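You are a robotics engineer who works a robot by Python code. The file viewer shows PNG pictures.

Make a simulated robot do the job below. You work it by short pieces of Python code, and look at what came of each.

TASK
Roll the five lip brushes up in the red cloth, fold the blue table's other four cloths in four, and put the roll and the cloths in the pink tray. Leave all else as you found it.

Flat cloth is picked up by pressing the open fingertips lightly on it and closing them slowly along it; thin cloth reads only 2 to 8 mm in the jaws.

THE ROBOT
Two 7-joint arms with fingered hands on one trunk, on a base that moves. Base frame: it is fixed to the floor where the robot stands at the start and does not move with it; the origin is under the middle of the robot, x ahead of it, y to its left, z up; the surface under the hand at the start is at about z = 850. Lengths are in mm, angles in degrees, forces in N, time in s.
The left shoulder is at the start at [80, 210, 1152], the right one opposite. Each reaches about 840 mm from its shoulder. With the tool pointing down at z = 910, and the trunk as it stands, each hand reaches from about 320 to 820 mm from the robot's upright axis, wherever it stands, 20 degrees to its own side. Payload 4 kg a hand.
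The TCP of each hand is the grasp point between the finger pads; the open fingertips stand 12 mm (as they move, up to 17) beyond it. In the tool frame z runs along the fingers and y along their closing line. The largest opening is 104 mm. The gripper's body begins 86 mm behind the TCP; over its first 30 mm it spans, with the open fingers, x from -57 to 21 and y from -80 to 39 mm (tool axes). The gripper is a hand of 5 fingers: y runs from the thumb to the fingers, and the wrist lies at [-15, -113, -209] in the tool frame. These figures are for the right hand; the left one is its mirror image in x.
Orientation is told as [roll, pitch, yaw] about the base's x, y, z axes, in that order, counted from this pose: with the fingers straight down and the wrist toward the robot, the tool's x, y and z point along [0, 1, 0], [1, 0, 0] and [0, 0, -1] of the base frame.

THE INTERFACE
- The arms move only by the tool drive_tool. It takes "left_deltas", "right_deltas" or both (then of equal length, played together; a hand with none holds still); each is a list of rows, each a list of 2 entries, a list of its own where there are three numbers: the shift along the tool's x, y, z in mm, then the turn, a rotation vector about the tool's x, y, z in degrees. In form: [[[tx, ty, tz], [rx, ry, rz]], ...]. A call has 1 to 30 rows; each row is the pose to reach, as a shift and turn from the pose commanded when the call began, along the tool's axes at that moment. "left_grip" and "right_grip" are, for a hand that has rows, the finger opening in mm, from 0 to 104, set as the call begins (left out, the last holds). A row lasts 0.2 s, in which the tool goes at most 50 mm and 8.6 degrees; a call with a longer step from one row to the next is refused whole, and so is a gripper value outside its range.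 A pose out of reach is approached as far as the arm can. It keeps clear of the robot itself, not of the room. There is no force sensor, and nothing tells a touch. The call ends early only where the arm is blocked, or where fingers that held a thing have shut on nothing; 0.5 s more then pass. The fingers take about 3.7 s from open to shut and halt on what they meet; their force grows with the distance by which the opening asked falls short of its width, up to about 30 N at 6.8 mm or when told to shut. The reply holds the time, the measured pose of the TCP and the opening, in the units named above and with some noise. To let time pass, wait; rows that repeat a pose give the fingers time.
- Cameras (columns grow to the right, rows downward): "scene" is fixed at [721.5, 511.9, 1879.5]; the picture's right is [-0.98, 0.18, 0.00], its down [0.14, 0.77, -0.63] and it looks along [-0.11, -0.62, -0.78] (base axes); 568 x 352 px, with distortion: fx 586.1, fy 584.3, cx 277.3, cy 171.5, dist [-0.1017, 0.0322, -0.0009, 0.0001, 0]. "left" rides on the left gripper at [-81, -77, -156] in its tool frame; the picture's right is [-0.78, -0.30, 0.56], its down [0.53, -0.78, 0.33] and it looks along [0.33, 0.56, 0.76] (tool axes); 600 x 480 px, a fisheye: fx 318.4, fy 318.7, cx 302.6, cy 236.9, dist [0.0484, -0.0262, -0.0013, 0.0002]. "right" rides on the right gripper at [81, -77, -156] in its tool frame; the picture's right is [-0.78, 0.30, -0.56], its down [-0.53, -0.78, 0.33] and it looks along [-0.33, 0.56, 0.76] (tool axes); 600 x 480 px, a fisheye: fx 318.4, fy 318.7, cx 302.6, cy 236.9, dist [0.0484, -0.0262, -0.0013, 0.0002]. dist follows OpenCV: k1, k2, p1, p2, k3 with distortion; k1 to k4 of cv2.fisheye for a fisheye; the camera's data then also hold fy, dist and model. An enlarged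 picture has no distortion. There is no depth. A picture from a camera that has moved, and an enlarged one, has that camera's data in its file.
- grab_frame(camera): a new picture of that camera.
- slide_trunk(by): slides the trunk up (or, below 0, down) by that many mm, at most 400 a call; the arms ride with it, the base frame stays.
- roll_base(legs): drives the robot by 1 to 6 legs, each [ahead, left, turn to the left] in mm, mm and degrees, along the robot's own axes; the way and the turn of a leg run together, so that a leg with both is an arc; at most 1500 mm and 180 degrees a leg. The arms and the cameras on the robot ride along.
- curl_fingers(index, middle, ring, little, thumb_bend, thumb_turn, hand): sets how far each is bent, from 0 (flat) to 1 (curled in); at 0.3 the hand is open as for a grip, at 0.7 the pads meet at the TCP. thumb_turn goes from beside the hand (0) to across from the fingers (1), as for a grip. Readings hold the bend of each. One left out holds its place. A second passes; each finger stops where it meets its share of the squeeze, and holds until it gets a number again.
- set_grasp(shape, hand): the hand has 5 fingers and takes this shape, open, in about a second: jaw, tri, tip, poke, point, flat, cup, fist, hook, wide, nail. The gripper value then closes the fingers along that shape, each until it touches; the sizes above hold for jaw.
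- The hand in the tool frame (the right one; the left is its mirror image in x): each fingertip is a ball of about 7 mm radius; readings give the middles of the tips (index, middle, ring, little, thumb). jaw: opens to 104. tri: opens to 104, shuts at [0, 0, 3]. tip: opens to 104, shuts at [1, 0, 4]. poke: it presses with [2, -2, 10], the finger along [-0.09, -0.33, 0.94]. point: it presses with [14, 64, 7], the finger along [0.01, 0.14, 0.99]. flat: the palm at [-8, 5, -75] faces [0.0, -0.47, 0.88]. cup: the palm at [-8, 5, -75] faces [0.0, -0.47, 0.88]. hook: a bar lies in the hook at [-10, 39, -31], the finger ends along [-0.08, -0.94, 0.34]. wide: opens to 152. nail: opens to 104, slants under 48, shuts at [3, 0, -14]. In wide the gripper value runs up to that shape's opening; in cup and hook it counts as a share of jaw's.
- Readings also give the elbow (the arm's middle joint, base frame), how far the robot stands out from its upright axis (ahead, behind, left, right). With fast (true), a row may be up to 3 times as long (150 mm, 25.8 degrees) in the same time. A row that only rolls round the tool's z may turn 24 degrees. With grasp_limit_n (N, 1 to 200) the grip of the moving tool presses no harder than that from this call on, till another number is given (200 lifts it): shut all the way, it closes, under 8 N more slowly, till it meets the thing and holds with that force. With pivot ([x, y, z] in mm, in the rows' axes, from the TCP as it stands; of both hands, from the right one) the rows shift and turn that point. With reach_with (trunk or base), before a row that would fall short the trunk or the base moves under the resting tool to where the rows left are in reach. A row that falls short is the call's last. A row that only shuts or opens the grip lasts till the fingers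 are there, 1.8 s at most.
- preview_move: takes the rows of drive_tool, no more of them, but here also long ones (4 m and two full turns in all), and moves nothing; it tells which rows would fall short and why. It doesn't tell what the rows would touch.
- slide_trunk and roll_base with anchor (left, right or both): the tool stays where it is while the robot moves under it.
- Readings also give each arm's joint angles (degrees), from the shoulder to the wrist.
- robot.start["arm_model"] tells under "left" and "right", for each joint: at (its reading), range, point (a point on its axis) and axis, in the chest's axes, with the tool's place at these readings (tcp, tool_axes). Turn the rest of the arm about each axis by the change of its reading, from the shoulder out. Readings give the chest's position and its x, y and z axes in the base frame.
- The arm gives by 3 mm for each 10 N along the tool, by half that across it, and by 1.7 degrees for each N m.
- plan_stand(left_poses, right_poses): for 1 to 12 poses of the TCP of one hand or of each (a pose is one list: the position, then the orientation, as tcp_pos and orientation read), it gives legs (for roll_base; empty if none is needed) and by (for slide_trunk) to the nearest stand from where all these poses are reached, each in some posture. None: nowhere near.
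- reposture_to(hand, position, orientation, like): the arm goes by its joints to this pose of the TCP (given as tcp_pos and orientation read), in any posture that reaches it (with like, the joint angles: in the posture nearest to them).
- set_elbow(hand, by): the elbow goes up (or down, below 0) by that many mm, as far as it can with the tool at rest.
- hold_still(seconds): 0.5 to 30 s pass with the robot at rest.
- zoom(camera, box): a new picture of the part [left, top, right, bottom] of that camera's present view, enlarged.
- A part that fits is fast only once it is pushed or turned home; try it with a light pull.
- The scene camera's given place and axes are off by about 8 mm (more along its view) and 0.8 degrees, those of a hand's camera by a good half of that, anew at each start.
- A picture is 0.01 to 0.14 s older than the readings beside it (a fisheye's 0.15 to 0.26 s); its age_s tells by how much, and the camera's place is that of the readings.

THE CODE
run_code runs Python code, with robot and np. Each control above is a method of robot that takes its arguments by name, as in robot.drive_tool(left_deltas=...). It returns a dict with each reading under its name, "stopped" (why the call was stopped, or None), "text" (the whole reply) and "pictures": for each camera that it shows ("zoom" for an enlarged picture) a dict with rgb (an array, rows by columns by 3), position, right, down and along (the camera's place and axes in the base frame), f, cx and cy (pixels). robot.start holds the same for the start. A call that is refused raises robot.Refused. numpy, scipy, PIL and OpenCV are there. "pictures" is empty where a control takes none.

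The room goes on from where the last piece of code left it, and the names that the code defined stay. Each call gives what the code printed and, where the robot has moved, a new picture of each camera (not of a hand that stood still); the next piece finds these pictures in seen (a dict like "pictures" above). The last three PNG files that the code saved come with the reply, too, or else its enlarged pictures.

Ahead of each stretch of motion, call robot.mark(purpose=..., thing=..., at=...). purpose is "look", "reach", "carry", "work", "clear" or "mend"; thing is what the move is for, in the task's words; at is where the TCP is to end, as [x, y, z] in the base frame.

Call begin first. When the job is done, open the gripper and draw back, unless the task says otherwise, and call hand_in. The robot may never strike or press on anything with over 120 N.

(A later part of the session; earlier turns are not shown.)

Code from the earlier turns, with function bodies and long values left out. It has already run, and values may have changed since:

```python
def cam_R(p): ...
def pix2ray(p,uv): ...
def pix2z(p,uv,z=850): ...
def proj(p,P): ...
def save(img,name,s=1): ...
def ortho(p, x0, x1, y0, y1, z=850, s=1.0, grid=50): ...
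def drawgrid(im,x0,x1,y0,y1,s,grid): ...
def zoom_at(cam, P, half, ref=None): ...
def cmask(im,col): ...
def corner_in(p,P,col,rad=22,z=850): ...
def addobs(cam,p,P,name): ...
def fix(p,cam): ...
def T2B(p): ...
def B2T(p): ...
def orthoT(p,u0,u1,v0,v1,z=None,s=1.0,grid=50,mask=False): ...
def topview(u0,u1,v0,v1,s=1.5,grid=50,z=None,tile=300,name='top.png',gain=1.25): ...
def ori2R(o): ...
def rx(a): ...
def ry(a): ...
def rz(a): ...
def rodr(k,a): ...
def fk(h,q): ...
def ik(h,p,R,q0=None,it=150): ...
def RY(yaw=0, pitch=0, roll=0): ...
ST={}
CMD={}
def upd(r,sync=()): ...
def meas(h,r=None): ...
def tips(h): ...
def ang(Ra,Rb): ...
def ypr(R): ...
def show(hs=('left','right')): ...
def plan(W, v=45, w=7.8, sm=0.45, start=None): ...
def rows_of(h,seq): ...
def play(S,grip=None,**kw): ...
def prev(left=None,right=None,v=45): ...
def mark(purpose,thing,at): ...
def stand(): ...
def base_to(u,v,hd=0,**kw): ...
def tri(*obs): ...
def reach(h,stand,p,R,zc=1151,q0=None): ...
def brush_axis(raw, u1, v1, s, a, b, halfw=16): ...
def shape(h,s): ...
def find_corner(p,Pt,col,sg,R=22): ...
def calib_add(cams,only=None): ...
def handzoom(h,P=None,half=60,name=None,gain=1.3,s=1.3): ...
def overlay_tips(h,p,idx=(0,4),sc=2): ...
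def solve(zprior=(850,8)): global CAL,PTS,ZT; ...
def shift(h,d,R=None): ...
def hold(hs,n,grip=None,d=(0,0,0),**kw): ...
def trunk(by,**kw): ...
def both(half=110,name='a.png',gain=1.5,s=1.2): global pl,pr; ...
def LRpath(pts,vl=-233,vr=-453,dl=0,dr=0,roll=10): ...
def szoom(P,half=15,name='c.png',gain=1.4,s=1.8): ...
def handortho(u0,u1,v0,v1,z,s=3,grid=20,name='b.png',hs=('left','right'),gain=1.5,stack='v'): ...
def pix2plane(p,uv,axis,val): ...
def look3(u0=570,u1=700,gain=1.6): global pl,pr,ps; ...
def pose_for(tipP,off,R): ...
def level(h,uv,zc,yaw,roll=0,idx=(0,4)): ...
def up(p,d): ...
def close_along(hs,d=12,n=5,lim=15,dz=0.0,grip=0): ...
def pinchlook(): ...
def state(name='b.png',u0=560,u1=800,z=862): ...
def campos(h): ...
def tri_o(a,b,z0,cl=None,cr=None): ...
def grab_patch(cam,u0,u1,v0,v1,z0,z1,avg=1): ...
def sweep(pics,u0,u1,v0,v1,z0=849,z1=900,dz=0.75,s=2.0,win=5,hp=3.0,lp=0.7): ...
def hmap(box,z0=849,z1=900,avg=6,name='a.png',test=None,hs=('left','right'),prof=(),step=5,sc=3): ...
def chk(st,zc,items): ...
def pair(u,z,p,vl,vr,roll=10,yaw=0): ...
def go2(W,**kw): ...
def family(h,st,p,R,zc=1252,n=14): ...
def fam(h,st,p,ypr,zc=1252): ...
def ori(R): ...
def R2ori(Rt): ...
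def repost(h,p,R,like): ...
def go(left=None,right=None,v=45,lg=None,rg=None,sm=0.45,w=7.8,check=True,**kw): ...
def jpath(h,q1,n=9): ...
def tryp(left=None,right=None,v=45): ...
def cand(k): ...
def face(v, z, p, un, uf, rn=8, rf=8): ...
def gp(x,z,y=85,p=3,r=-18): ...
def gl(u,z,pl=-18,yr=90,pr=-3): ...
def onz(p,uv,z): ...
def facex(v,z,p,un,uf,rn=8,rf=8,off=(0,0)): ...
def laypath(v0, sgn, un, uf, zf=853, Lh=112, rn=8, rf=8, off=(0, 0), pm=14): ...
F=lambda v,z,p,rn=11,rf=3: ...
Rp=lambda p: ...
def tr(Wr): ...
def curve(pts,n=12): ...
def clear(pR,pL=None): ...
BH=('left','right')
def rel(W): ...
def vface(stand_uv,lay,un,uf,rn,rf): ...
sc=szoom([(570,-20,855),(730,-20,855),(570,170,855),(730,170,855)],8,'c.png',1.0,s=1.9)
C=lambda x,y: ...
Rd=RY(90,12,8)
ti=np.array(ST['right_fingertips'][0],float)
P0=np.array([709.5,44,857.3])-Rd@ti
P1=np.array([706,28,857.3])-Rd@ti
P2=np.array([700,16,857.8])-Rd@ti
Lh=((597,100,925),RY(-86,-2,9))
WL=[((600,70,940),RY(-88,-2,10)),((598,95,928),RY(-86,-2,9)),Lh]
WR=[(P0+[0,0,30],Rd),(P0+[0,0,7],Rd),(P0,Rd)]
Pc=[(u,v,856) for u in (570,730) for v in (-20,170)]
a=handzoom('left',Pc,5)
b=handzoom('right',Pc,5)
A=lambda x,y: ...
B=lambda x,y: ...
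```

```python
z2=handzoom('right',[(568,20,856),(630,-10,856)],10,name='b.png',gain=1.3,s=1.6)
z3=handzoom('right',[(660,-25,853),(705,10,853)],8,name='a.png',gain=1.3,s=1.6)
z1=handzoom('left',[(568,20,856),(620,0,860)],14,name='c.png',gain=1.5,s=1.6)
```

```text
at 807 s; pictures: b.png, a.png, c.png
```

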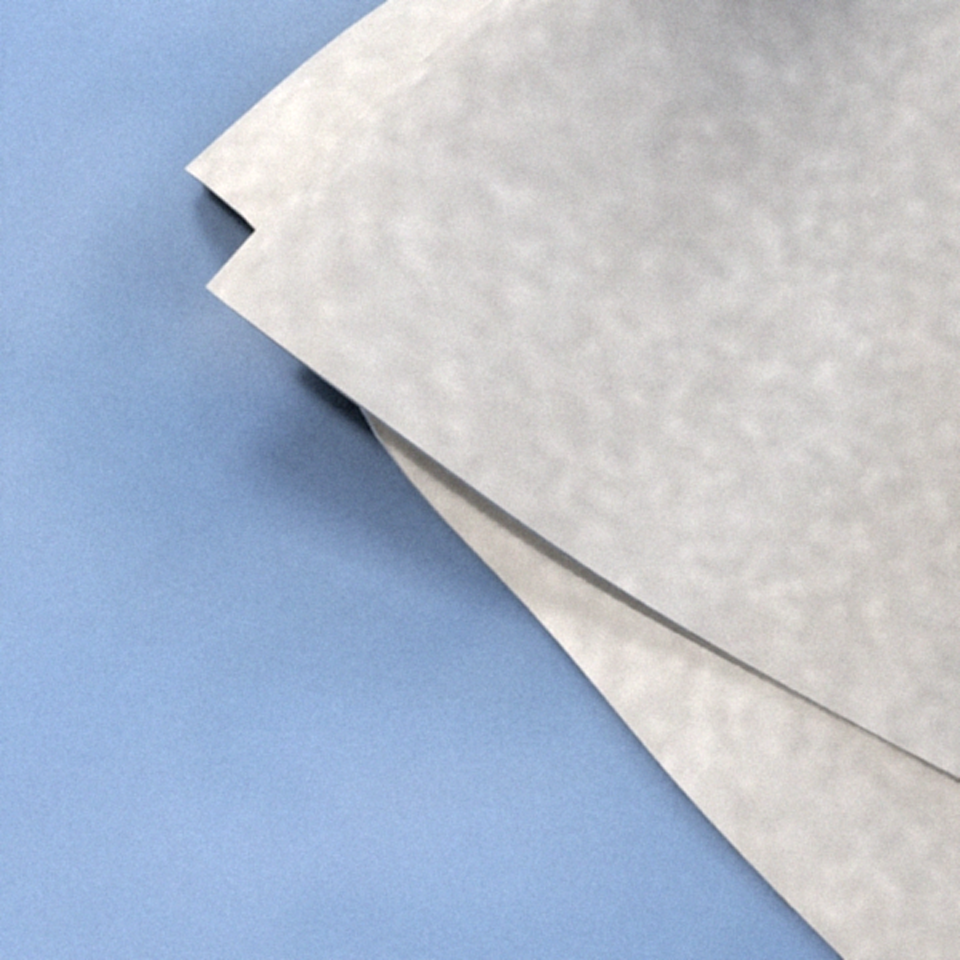

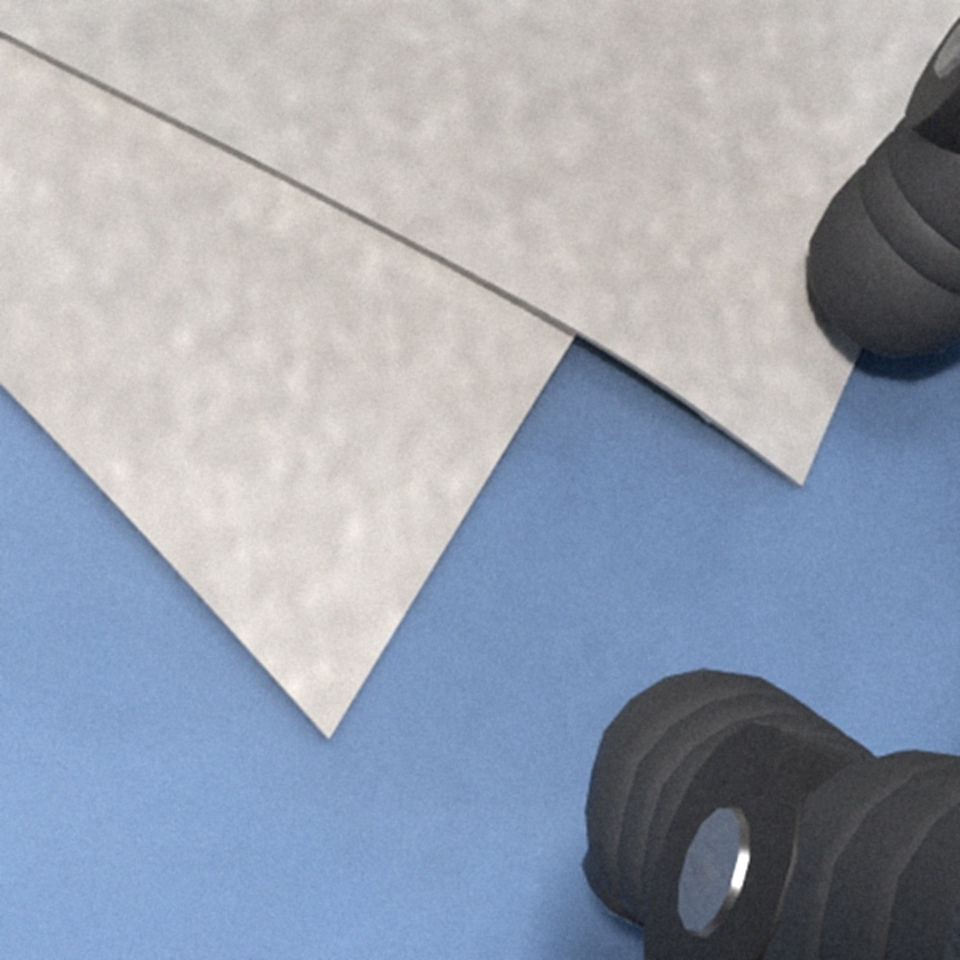

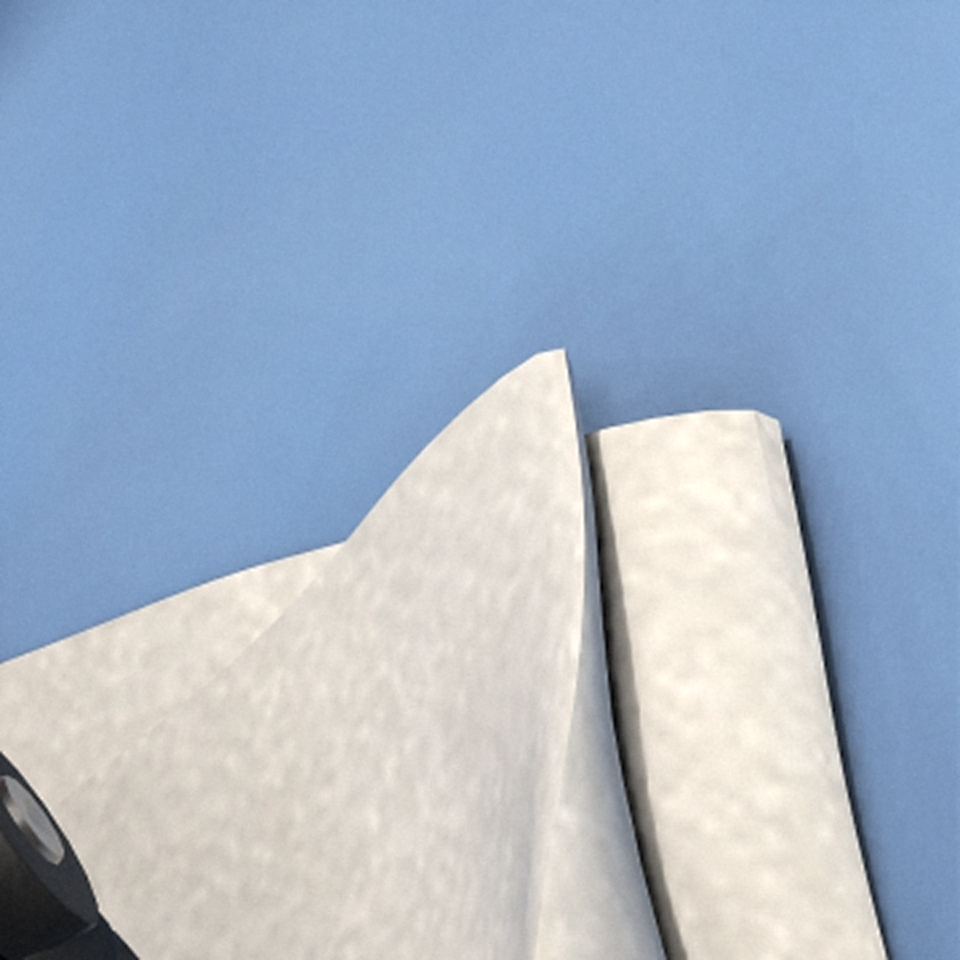

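```python
ft=np.array(ST['right_fingertips'],float); ti=ft[0]; print(ft[[0,4]])
I=np.array([700,17.0,857.6])
WR=[]
for yaw,p in [(78,11),(62,9),(49,6),(49,-1.0)]:
    R=RY(yaw,p,6); WR.append((I-R@ti,R))
print('thumb',WR[-1][0]+WR[-1][1]@ft[4])
Lh=((600,128,925),RY(-92,-2,9))
WL=[((598,112,925),RY(-88,-2,9)),((599,122,925),RY(-90,-2,9)),Lh,Lh]
for x,y in zip(WL,WR): print(clear(y,x))
print(tryp(WL,WR))
mark('work','white cloth',WR[-1][0])
go(WL,WR,w=6,sm=0.4)
show(['right']); print(tips('right')[[0,4]].round(1))
z3=handzoom('right',[(640,-30,853),(715,30,853)],15,name='a.png',gain=1.3,s=1.3)
z1=handzoom('left',[(640,-30,853),(715,30,853)],20,name='b.png',gain=1.5,s=1.3)
```

```text
[[ -0.2  20.2   3.6]
 [ -0.9 -21.4   3.5]]
thumb [673.24509168 -14.8550662  856.90025815]
{'cam': (120, 'knuck'), 'wrist': (222, 'knuck'), 'w2': (189, 'knuck'), 'body': (157, 'knuck'), 'knuck': (150, 'knuck')}
{'cam': (109, 'knuck'), 'wrist': (218, 'knuck'), 'w2': (186, 'knuck'), 'body': (156, 'knuck'), 'knuck': (160, 'knuck')}
{'cam': (98, 'knuck'), 'wrist': (210, 'knuck'), 'w2': (180, 'knuck'), 'body': (153, 'knuck'), 'knuck': (167, 'knuck')}
{'cam': (109, 'knuck'), 'wrist': (218, 'knuck'), 'w2': (187, 'knuck'), 'body': (158, 'knuck'), 'knuck': (162, 'knuck')}
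(8, 'every row is in reach')
right uvz [686.4   2.7 862.6] ypr [48.7 -1.2  5.9] err [-0.5  1.1  1.8] w 25.5 q [ 40  47 -66  70  67 -62 -33] elb [ 356. -220. 1040.]
t 809.3 stopped None
[[700.4  18.7 858.3]
 [671.4 -12.3 859.5]]
at 809 s; pictures: scene, right, left, a.png, b.png
```

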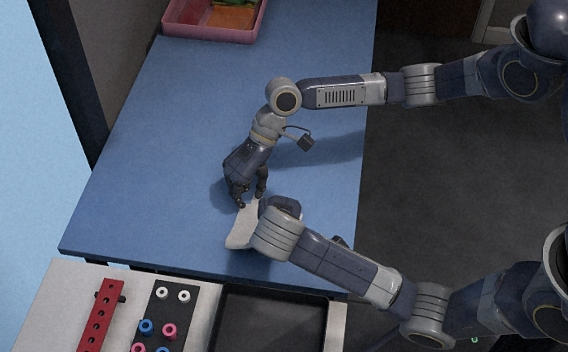

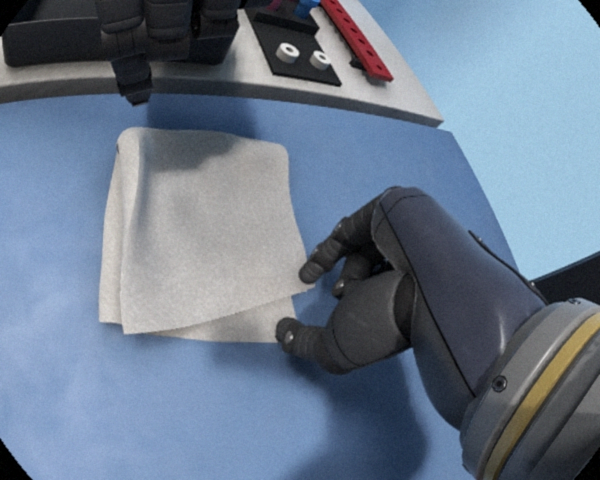

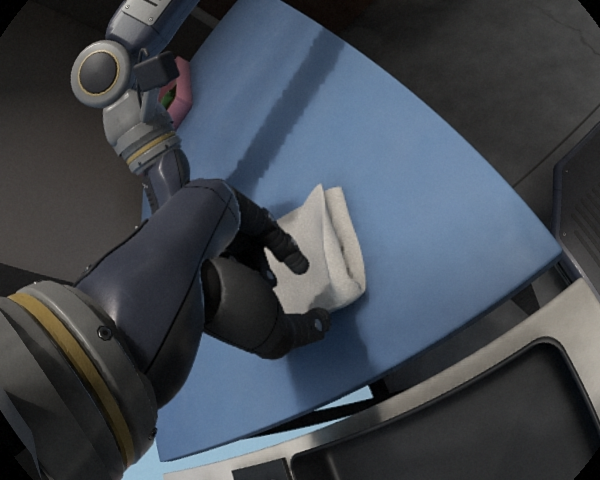

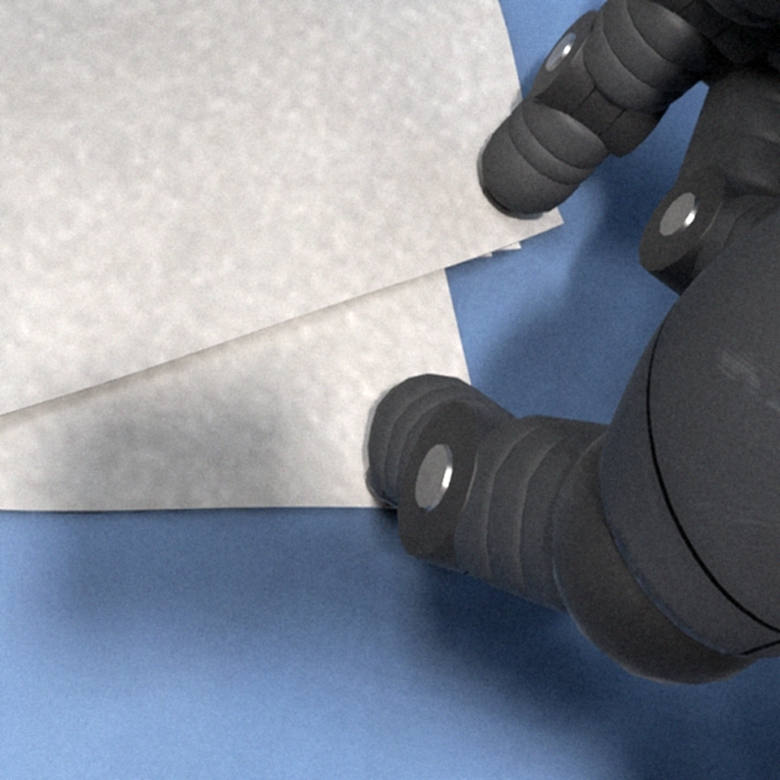

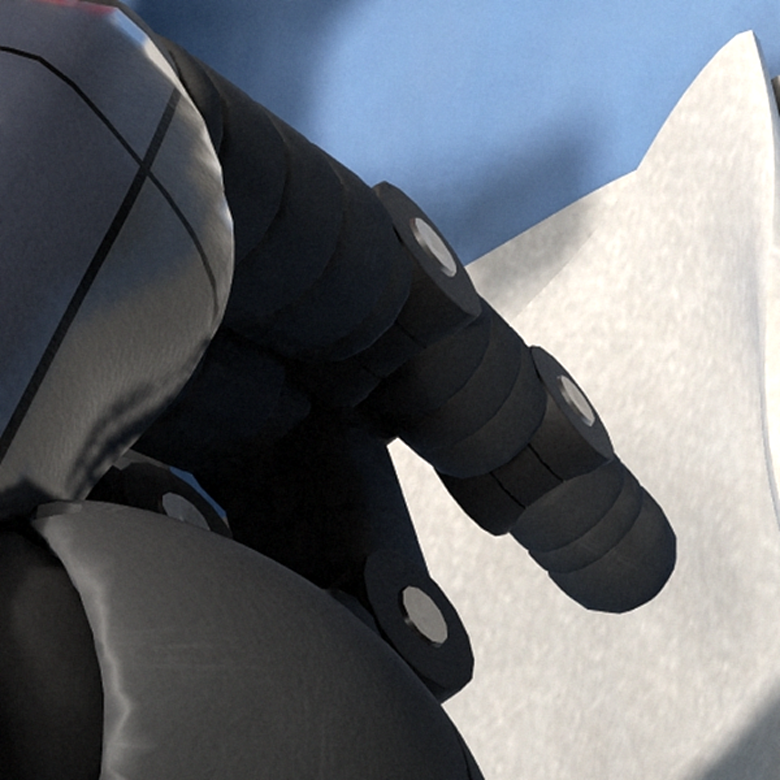

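```python
close_along(['right'],d=6.5,n=2,lim=10,grip=13)
print(tips('right')[[0,4]].round(1), ST['right_gripper_width'])
z3=handzoom('right',[(600,-30,853),(715,40,853)],15,name='a.png',gain=1.3,s=1.5)
handortho(540,730,-50,160,854,s=3.6,grid=20,name='b.png',gain=1.15,hs=('right',))
```

```text
[[6.919e+02 1.350e+01 8.596e+02]
 [6.826e+02 7.000e-01 8.595e+02]] 12.0
at 811 s; pictures: scene, right, a.png, b.png
```

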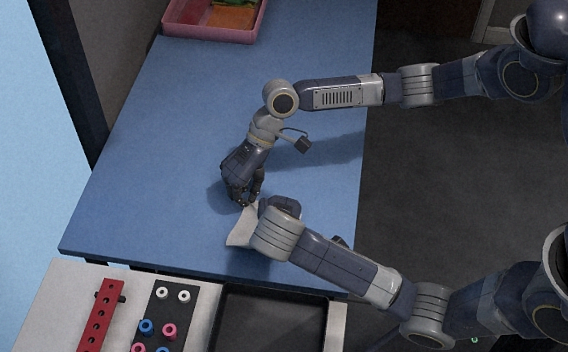

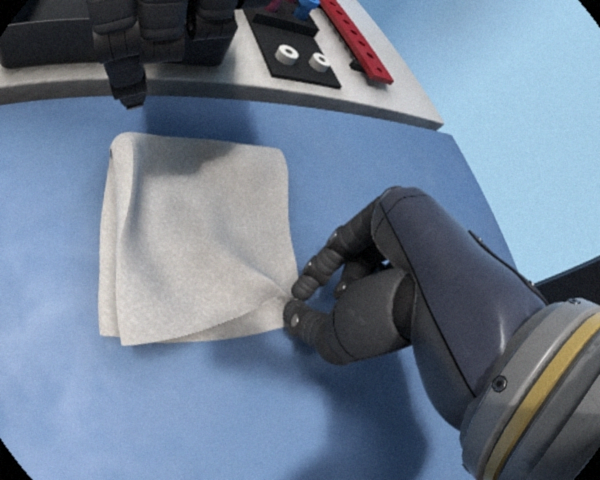

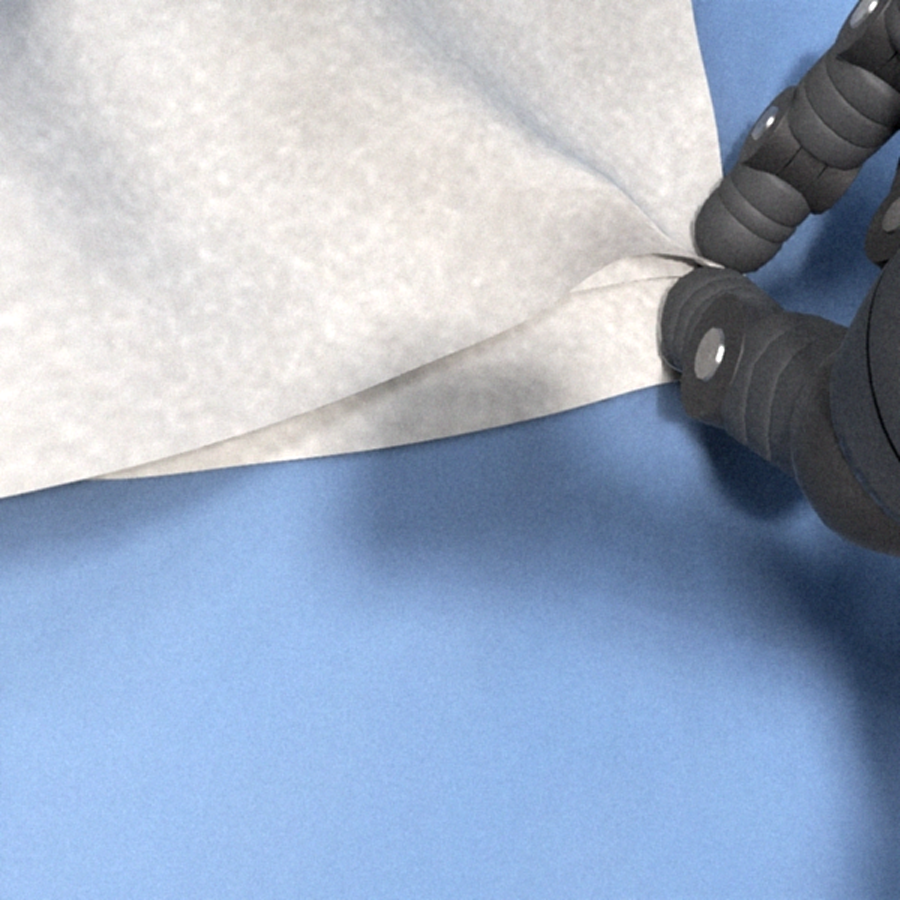

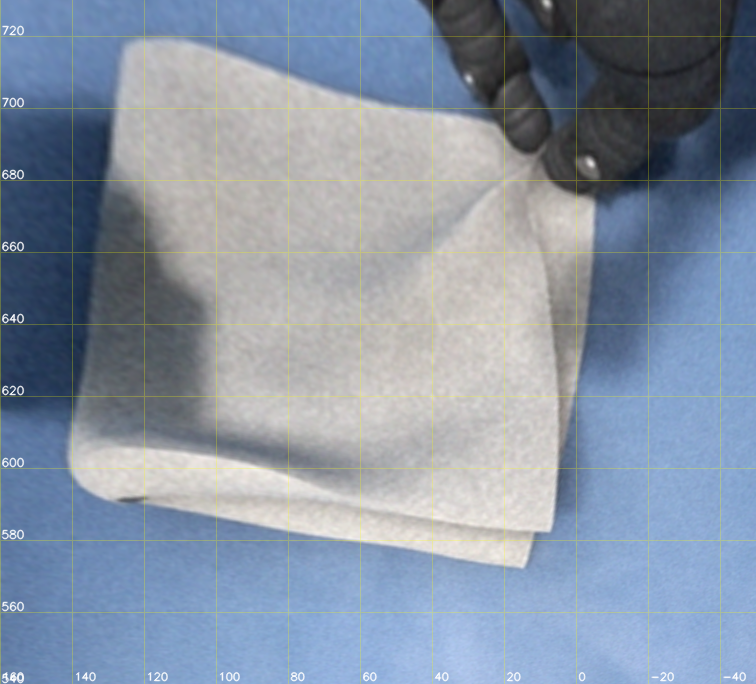

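```python
pR,RR0=CMD['right']
mark('reach','white cloth',(694,108,860))
hold(['right'],1,None,d=(0,0,4.5))
WR=[(pR+[0,0,10],RR0),(pR+[1,4,30],RY(52,-1,6)),((693,50,915),RY(70,0,7)),((695,104,912),RY(89,2,8))]
WL=[Lh,Lh,((603,118,920),RY(-91,-2,9)),((607,106,912),RY(-90,-2,8))]
for x,y in zip(WL,WR): print(clear(y,x))
go(WL,WR,v=[4,20,40,40],lg=40,rg=40,grasp_limit_n=200)
show()
topview(550,750,-40,190,s=4,grid=20,z=856,name='top.png',gain=1.0)
handortho(550,740,-40,170,856,s=3.2,grid=20,name='b.png',gain=1.1,stack='h')
Pc=[(u,v,856) for u in (570,730) for v in (-20,150)]
a=handzoom('left',Pc,5); b=handzoom('right',Pc,5)
save(np.clip(np.hstack([a['rgb'],b['rgb']])*1.2,0,255).astype(np.uint8),'a.png',1.2)
```

```text
{'cam': (106, 'knuck'), 'wrist': (218, 'knuck'), 'w2': (185, 'knuck'), 'body': (154, 'knuck'), 'knuck': (160, 'knuck')}
{'cam': (113, 'knuck'), 'wrist': (225, 'knuck'), 'w2': (188, 'knuck'), 'body': (149, 'knuck'), 'knuck': (153, 'knuck')}
{'cam': (113, 'knuck'), 'wrist': (220, 'knuck'), 'w2': (176, 'knuck'), 'body': (125, 'knuck'), 'knuck': (129, 'knuck')}
{'cam': (100, 'knuck'), 'wrist': (207, 'knuck'), 'w2': (163, 'knuck'), 'body': (115, 'knuck'), 'knuck': (115, 'body')}
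left uvz [607.3 106.5 912.4] ypr [-90.1  -2.2   8.1] err [0.3 0.5 0.4] w 36.7 q [-32  33  21  82  25 -95 -74] elb [322. 269. 988.]
right uvz [695.2 105.6 911.5] ypr [89.1  1.9  8. ] err [ 0.2  1.6 -0.5] w 37.4 q [ 11  66 -60  40  87 -81 -66] elb [ 464. -133. 1117.]
t 814.2 stopped None
at 814 s; pictures: scene, right, left, top.png, b.png, a.png
```

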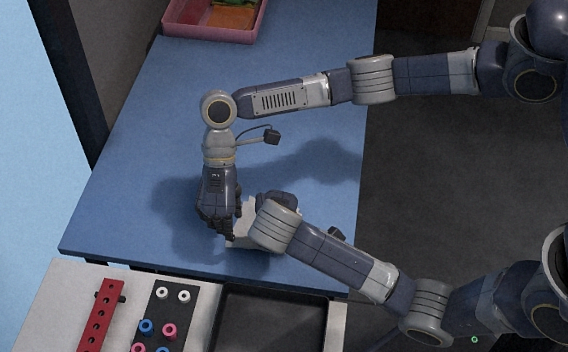

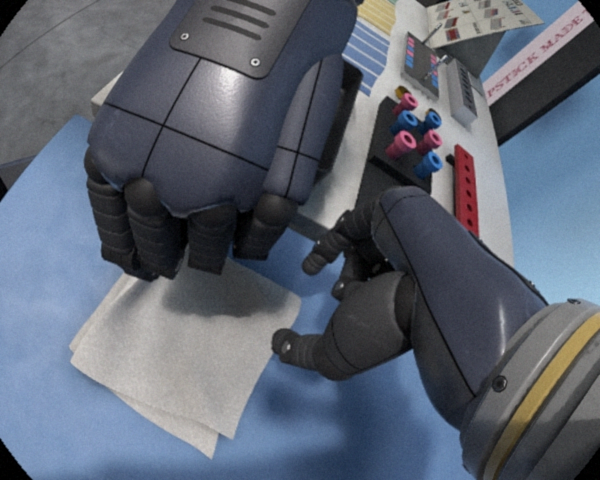

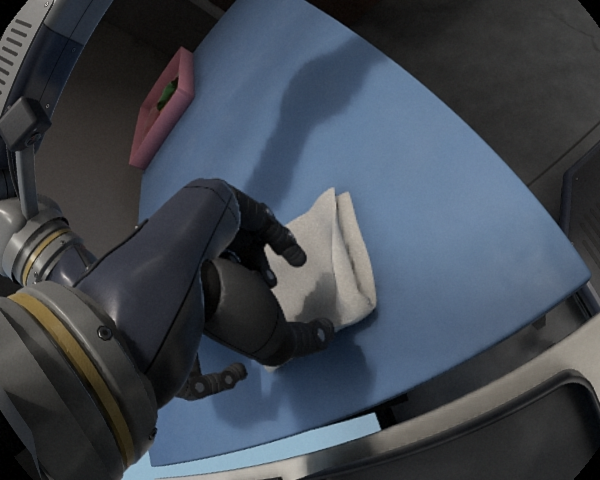

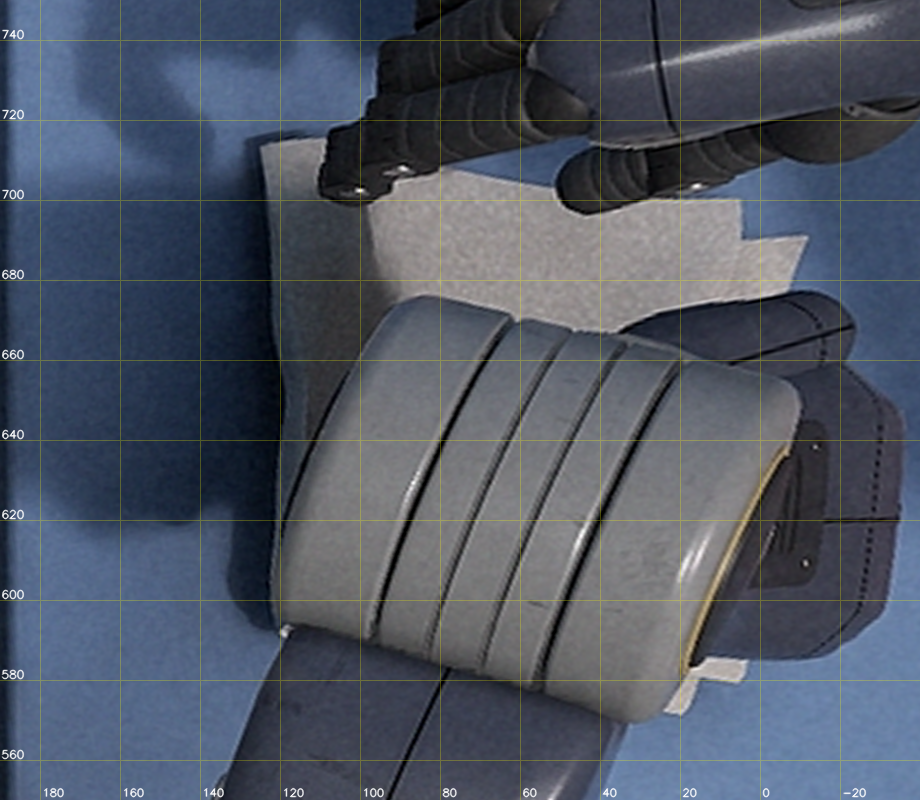

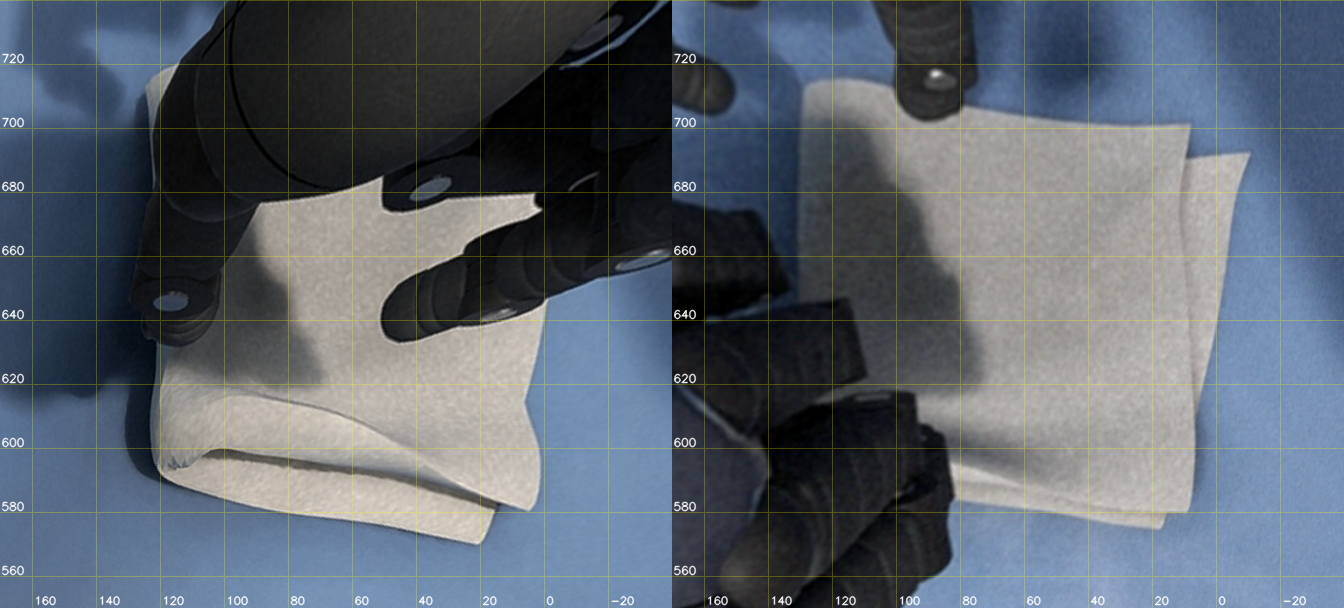

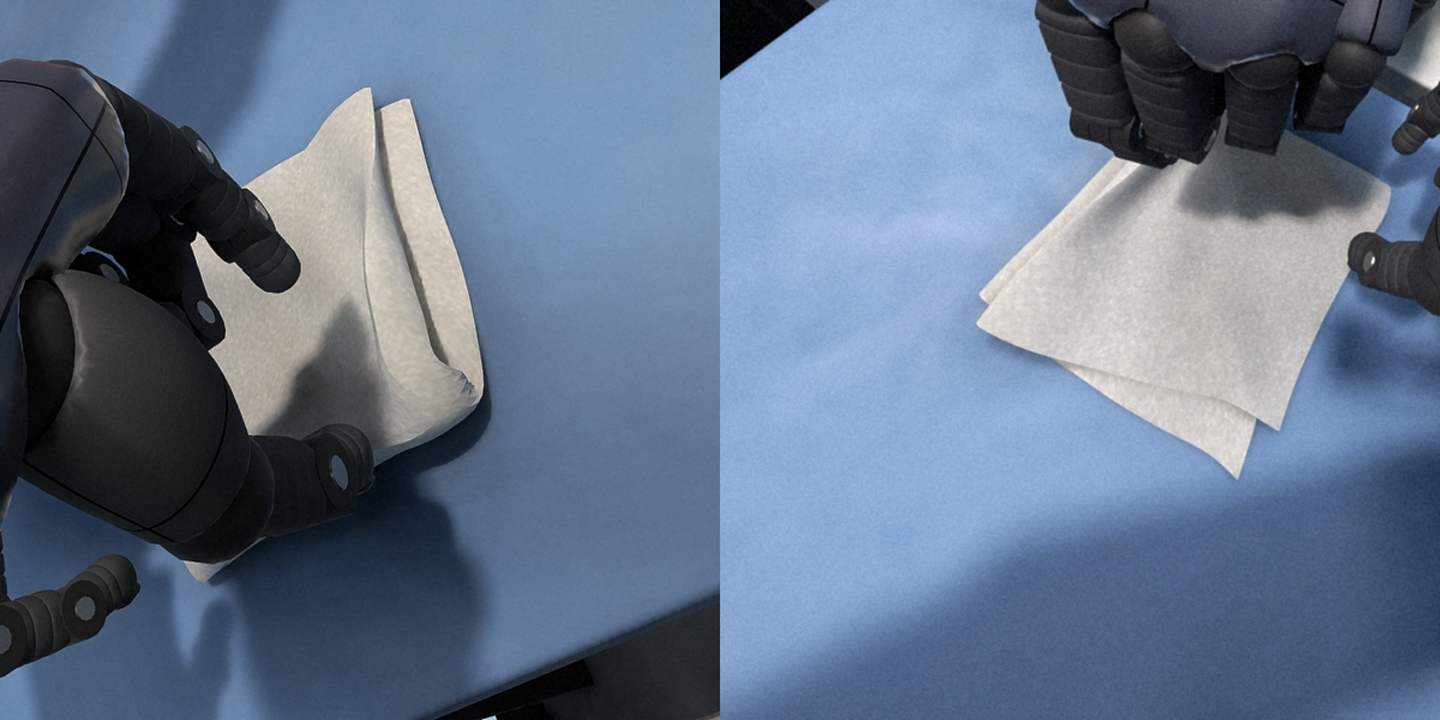

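```python
def seat(h,yaw,roll,back_idx,Pback,dz):
    ft=np.array(ST[h+'_fingertips'],float)[[0,4]]
    best=min(np.arange(-8,8,0.1),key=lambda p:abs((RY(yaw,p,roll)@(ft[1-back_idx]-ft[back_idx]))[2]-dz))
    R=RY(yaw,best,roll); p=np.array(Pback,float)-R@ft[back_idx]
    print(h,round(best,1),p.round(1),(p+ft@R.T).round(1)); return p,R
aL=seat('left',-90,8,1,(610,135.5,855.4),2.2)
aR=seat('right',90,8,0,(696,135.5,855.5),2.0)
WL=[up(aL,28),up(aL,8),aL]; WR=[up(aR,28),up(aR,8),aR]
print(clear(aR,aL),tryp(WL,WR))
go(WL,WR,v=[30,14,4],grasp_limit_n=5)
show(); print(tips('left')[[0,4]].round(1),tips('right')[[0,4]].round(1))
both(70,gain=1.2)
handortho(550,740,-40,170,856,s=3.2,grid=20,name='b.png',gain=1.1,hs=('right',))
```

```text
left -4.1 [609.1 107.6 860.3] [[609.   80.6 857.6]
 [610.  135.5 855.4]]
right 0.9 [696.2 108.3 860. ] [[696.  135.5 855.5]
 [695.7  80.4 857.5]]
{'cam': (100, 'knuck'), 'wrist': (207, 'knuck'), 'w2': (163, 'knuck'), 'body': (114, 'knuck'), 'knuck': (114, 'body')} (3, 'every row is in reach')
left uvz [608.8 108.  864.3] ypr [-90.1  -4.2   8.3] err [-0.3  0.4  4. ] w 38.4 q [-31  29  22  76  29 -87 -80] elb [308. 280. 979.]
right uvz [696.5 109.3 863.4] ypr [89.8  1.   7.5] err [0.3 1.  3.4] w 39.1 q [  7  63 -60  31  89 -77 -75] elb [ 462. -117. 1106.]
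t 815.9 stopped None
[[608.7  81.1 861.6]
 [610.2 134.8 859.3]] [[696.5 136.5 858.8]
 [695.9  81.5 860.9]]
at 816 s; pictures: scene, right, left, a.png, b.png
```

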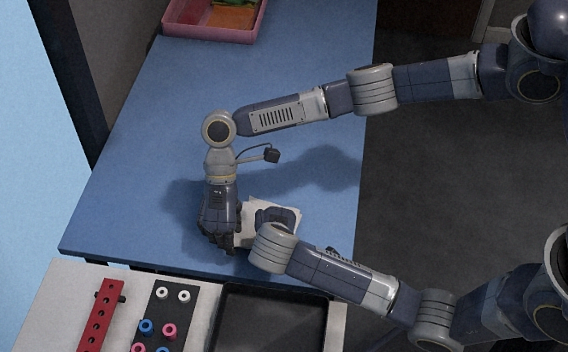

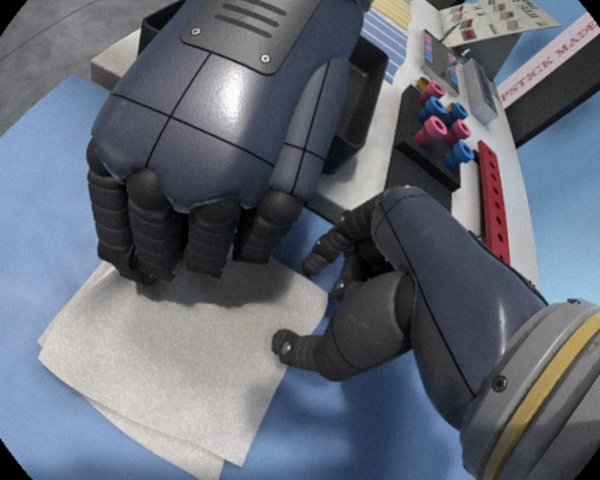

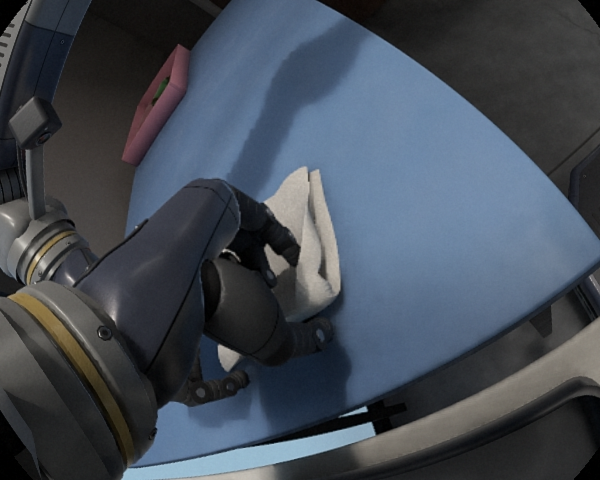

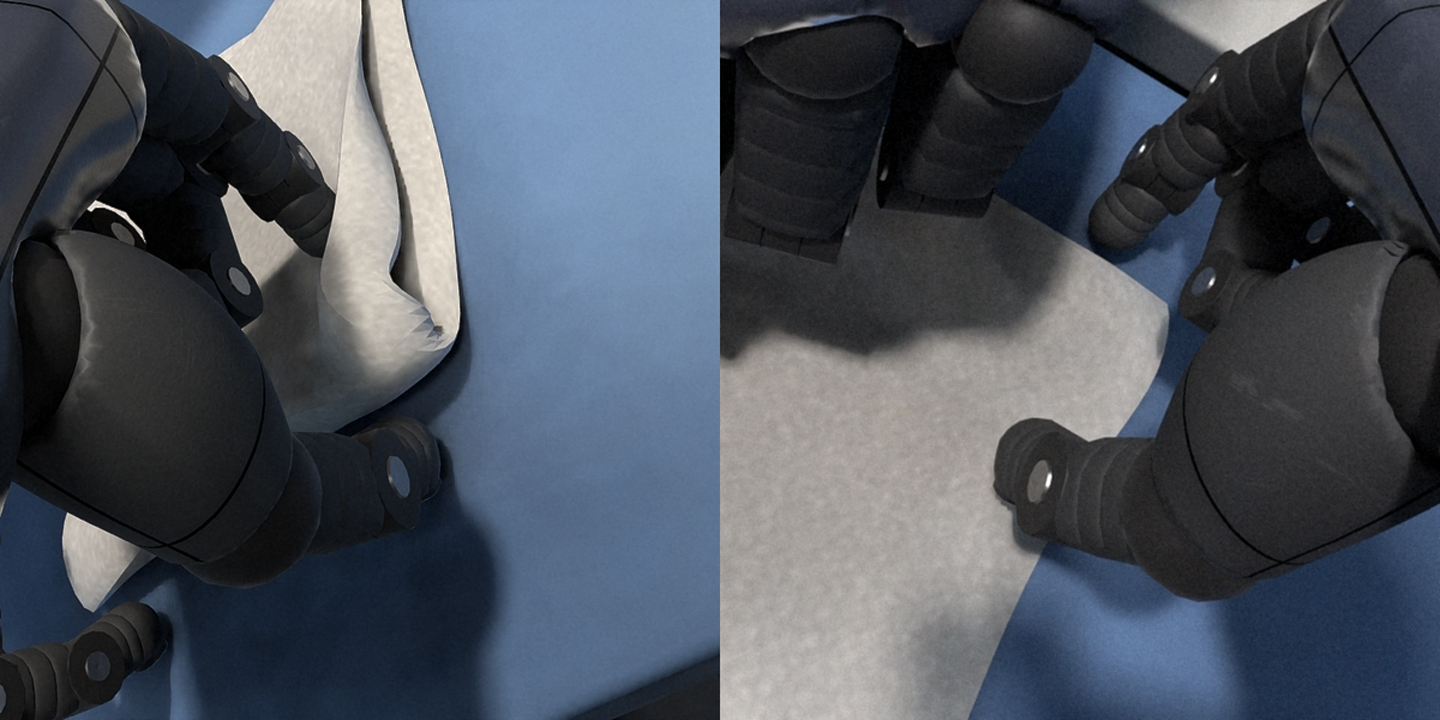

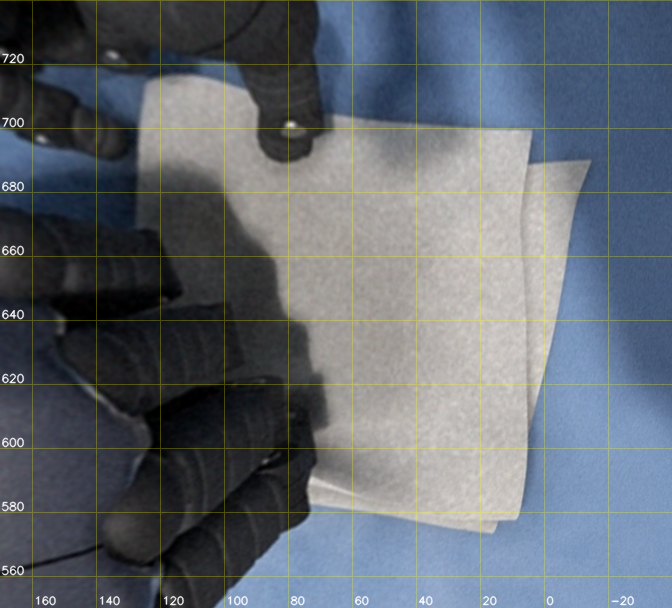

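```python
mark('work','white cloth',(609,127,860))
close_along(BH,d={'left':-13,'right':13},n=3,lim=10,grip=26)
print(tips('left')[[0,4]].round(1).tolist(),tips('right')[[0,4]].round(1).tolist())
close_along(BH,d={'left':-6,'right':6},n=3,lim=10,grip=0,dz=0.3)
show()
for h in BH: t=tips(h); print(h,t[[0,4]].round(1).tolist(),np.linalg.norm(t[0]-t[4]).round(1))
both(70,gain=1.3)
handortho(550,740,-20,170,856,s=3.2,grid=20,name='b.png',gain=1.1,hs=('right',))
sc=szoom([(570,20,855),(730,20,855),(570,150,855),(730,150,855)],8,'c.png',1.2,s=1.6);
```

```text
[[607.3, 111.1, 859.8], [608.6, 132.7, 860.6]] [[696.1, 133.0, 860.1], [695.7, 110.9, 861.5]]
left uvz [608.8 126.6 862.2] ypr [-90.1  -4.4   8.2] err [-0.3 -0.   1.6] w 12.3 q [-31  28  24  77  29 -89 -82] elb [305. 282. 977.]
right uvz [696.6 128.4 862.1] ypr [89.9  0.9  7.7] err [0.4 1.1 1.8] w 13.1 q [  4  64 -60  30  89 -76 -74] elb [ 465. -104. 1107.]
t 818.8 stopped None
left [[607.2, 118.3, 860.4], [608.5, 136.6, 861.1]] 18.4
right [[695.1, 135.0, 860.4], [695.9, 119.6, 861.0]] 15.4
at 819 s; pictures: scene, right, left, a.png, b.png, c.png
```

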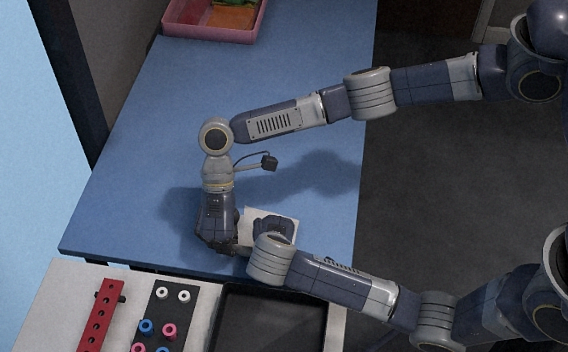

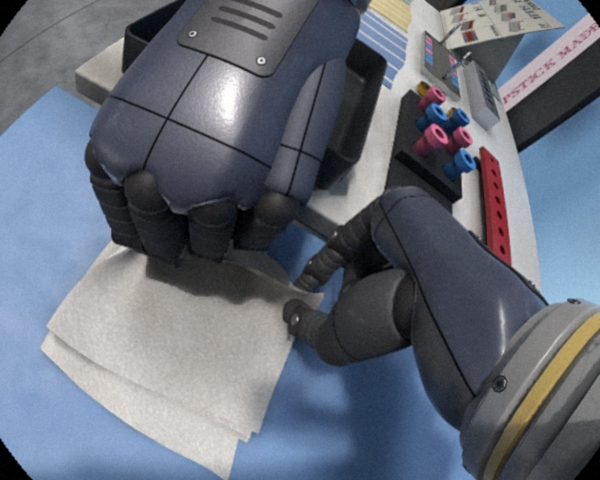

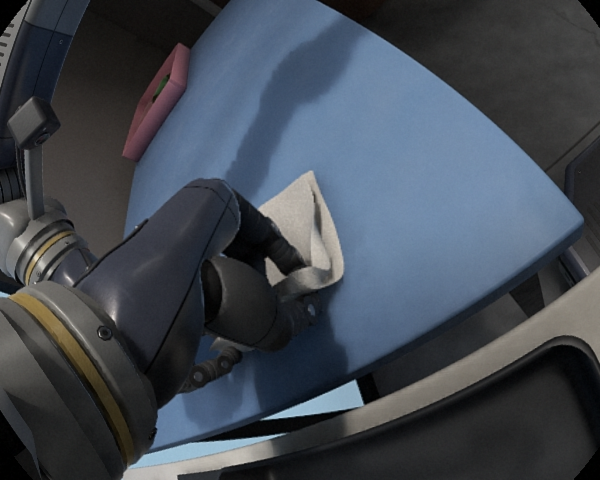

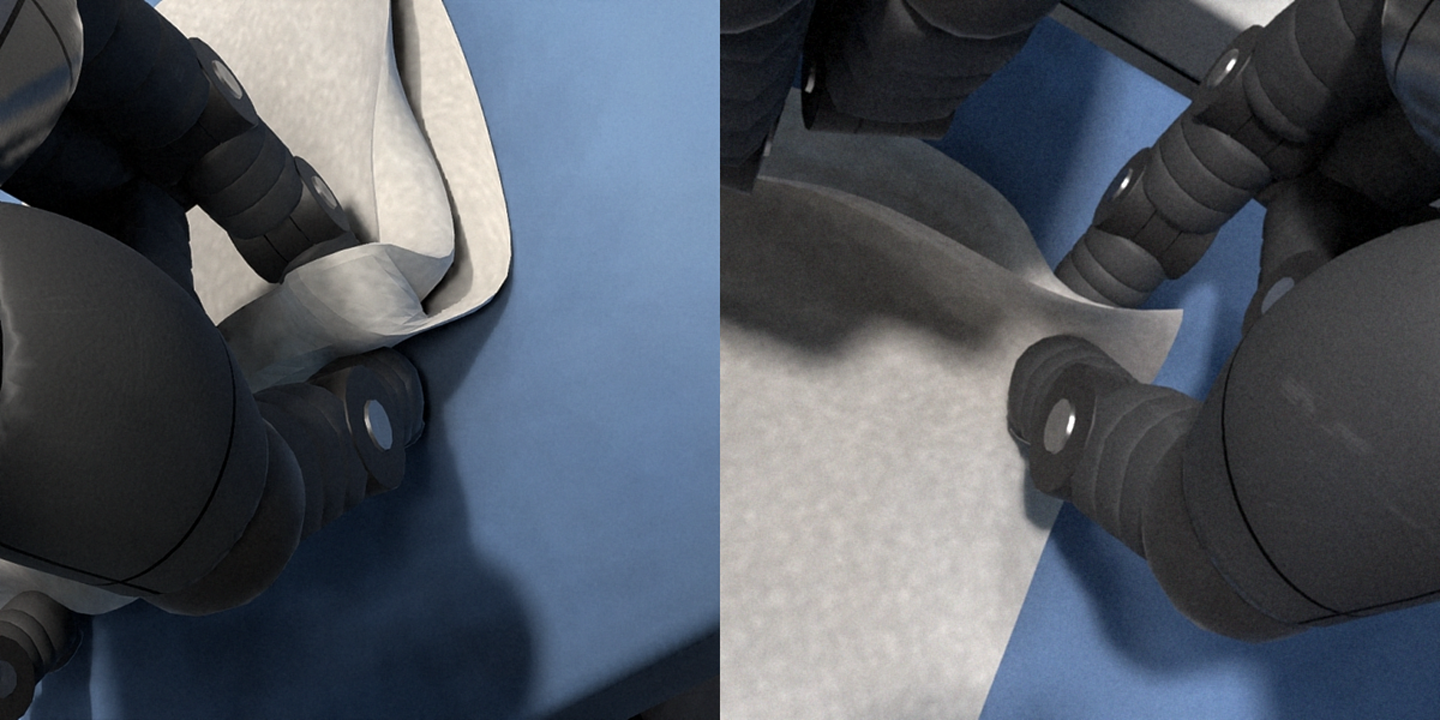

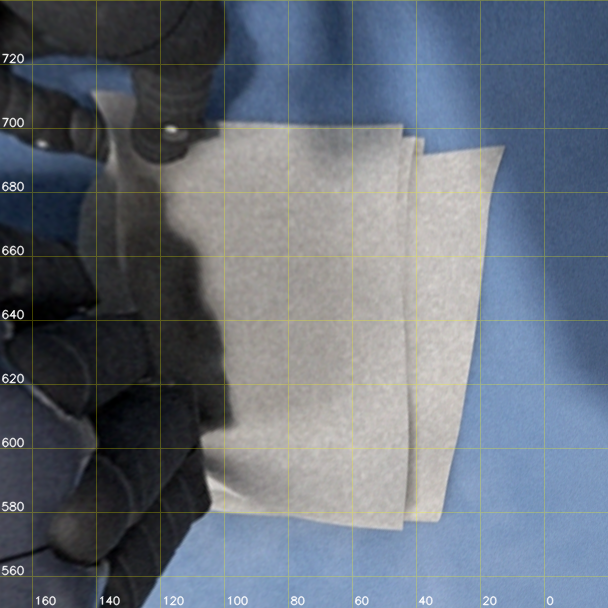

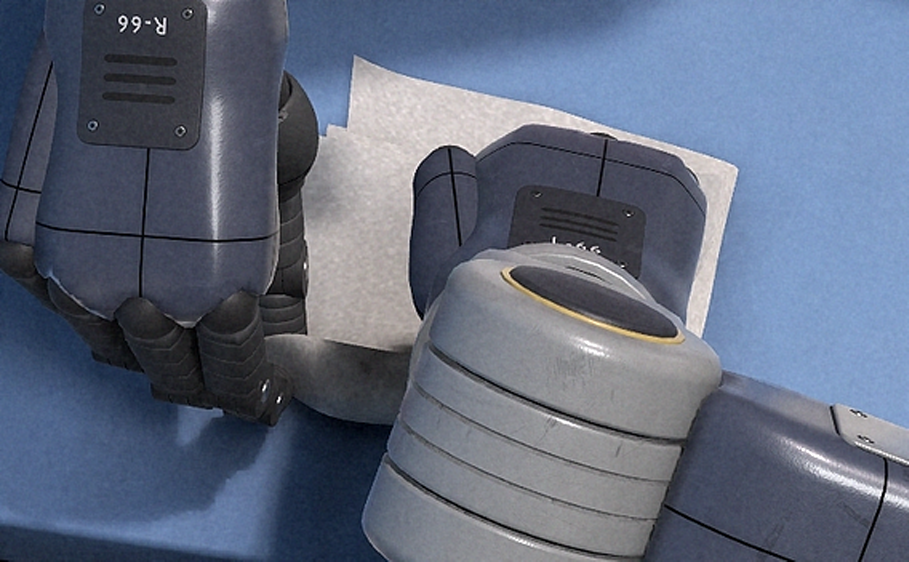

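```python
pL,RL0=CMD['left']; pR,RR0=CMD['right']; print(pL,pR,np.linalg.norm(pL-pR))
mark('carry','white cloth',(822,-575,890))
WL=[(pL+[0,-2,22],RL0),((608,108,940),RY(-90,-3,10))]
WR=[(pR+[0,-2,22],RR0),((695.3,108.5,940),RY(90,2,7))]
go(WL,WR,v=[12,24])
for h in BH: t=tips(h); print(h,np.linalg.norm(t[0]-t[4]).round(1))
Pc=[(u,v,z) for u in (570,730) for v,z in ((40,855),(130,855),(110,960))]
a=handzoom('left',Pc,15); b=handzoom('right',Pc,15)
save(np.clip(np.hstack([a['rgb'],b['rgb']])*1.3,0,255).astype(np.uint8),'a.png',1.2)
szoom(Pc,15,'c.png',1.2);
```

```text
[609.08734666 126.57959957 860.61002074] [696.17450249 127.26801561 860.34407033] 87.09028278589628
left 17.9
right 14.9
at 821 s; pictures: scene, right, left, a.png, c.png
```

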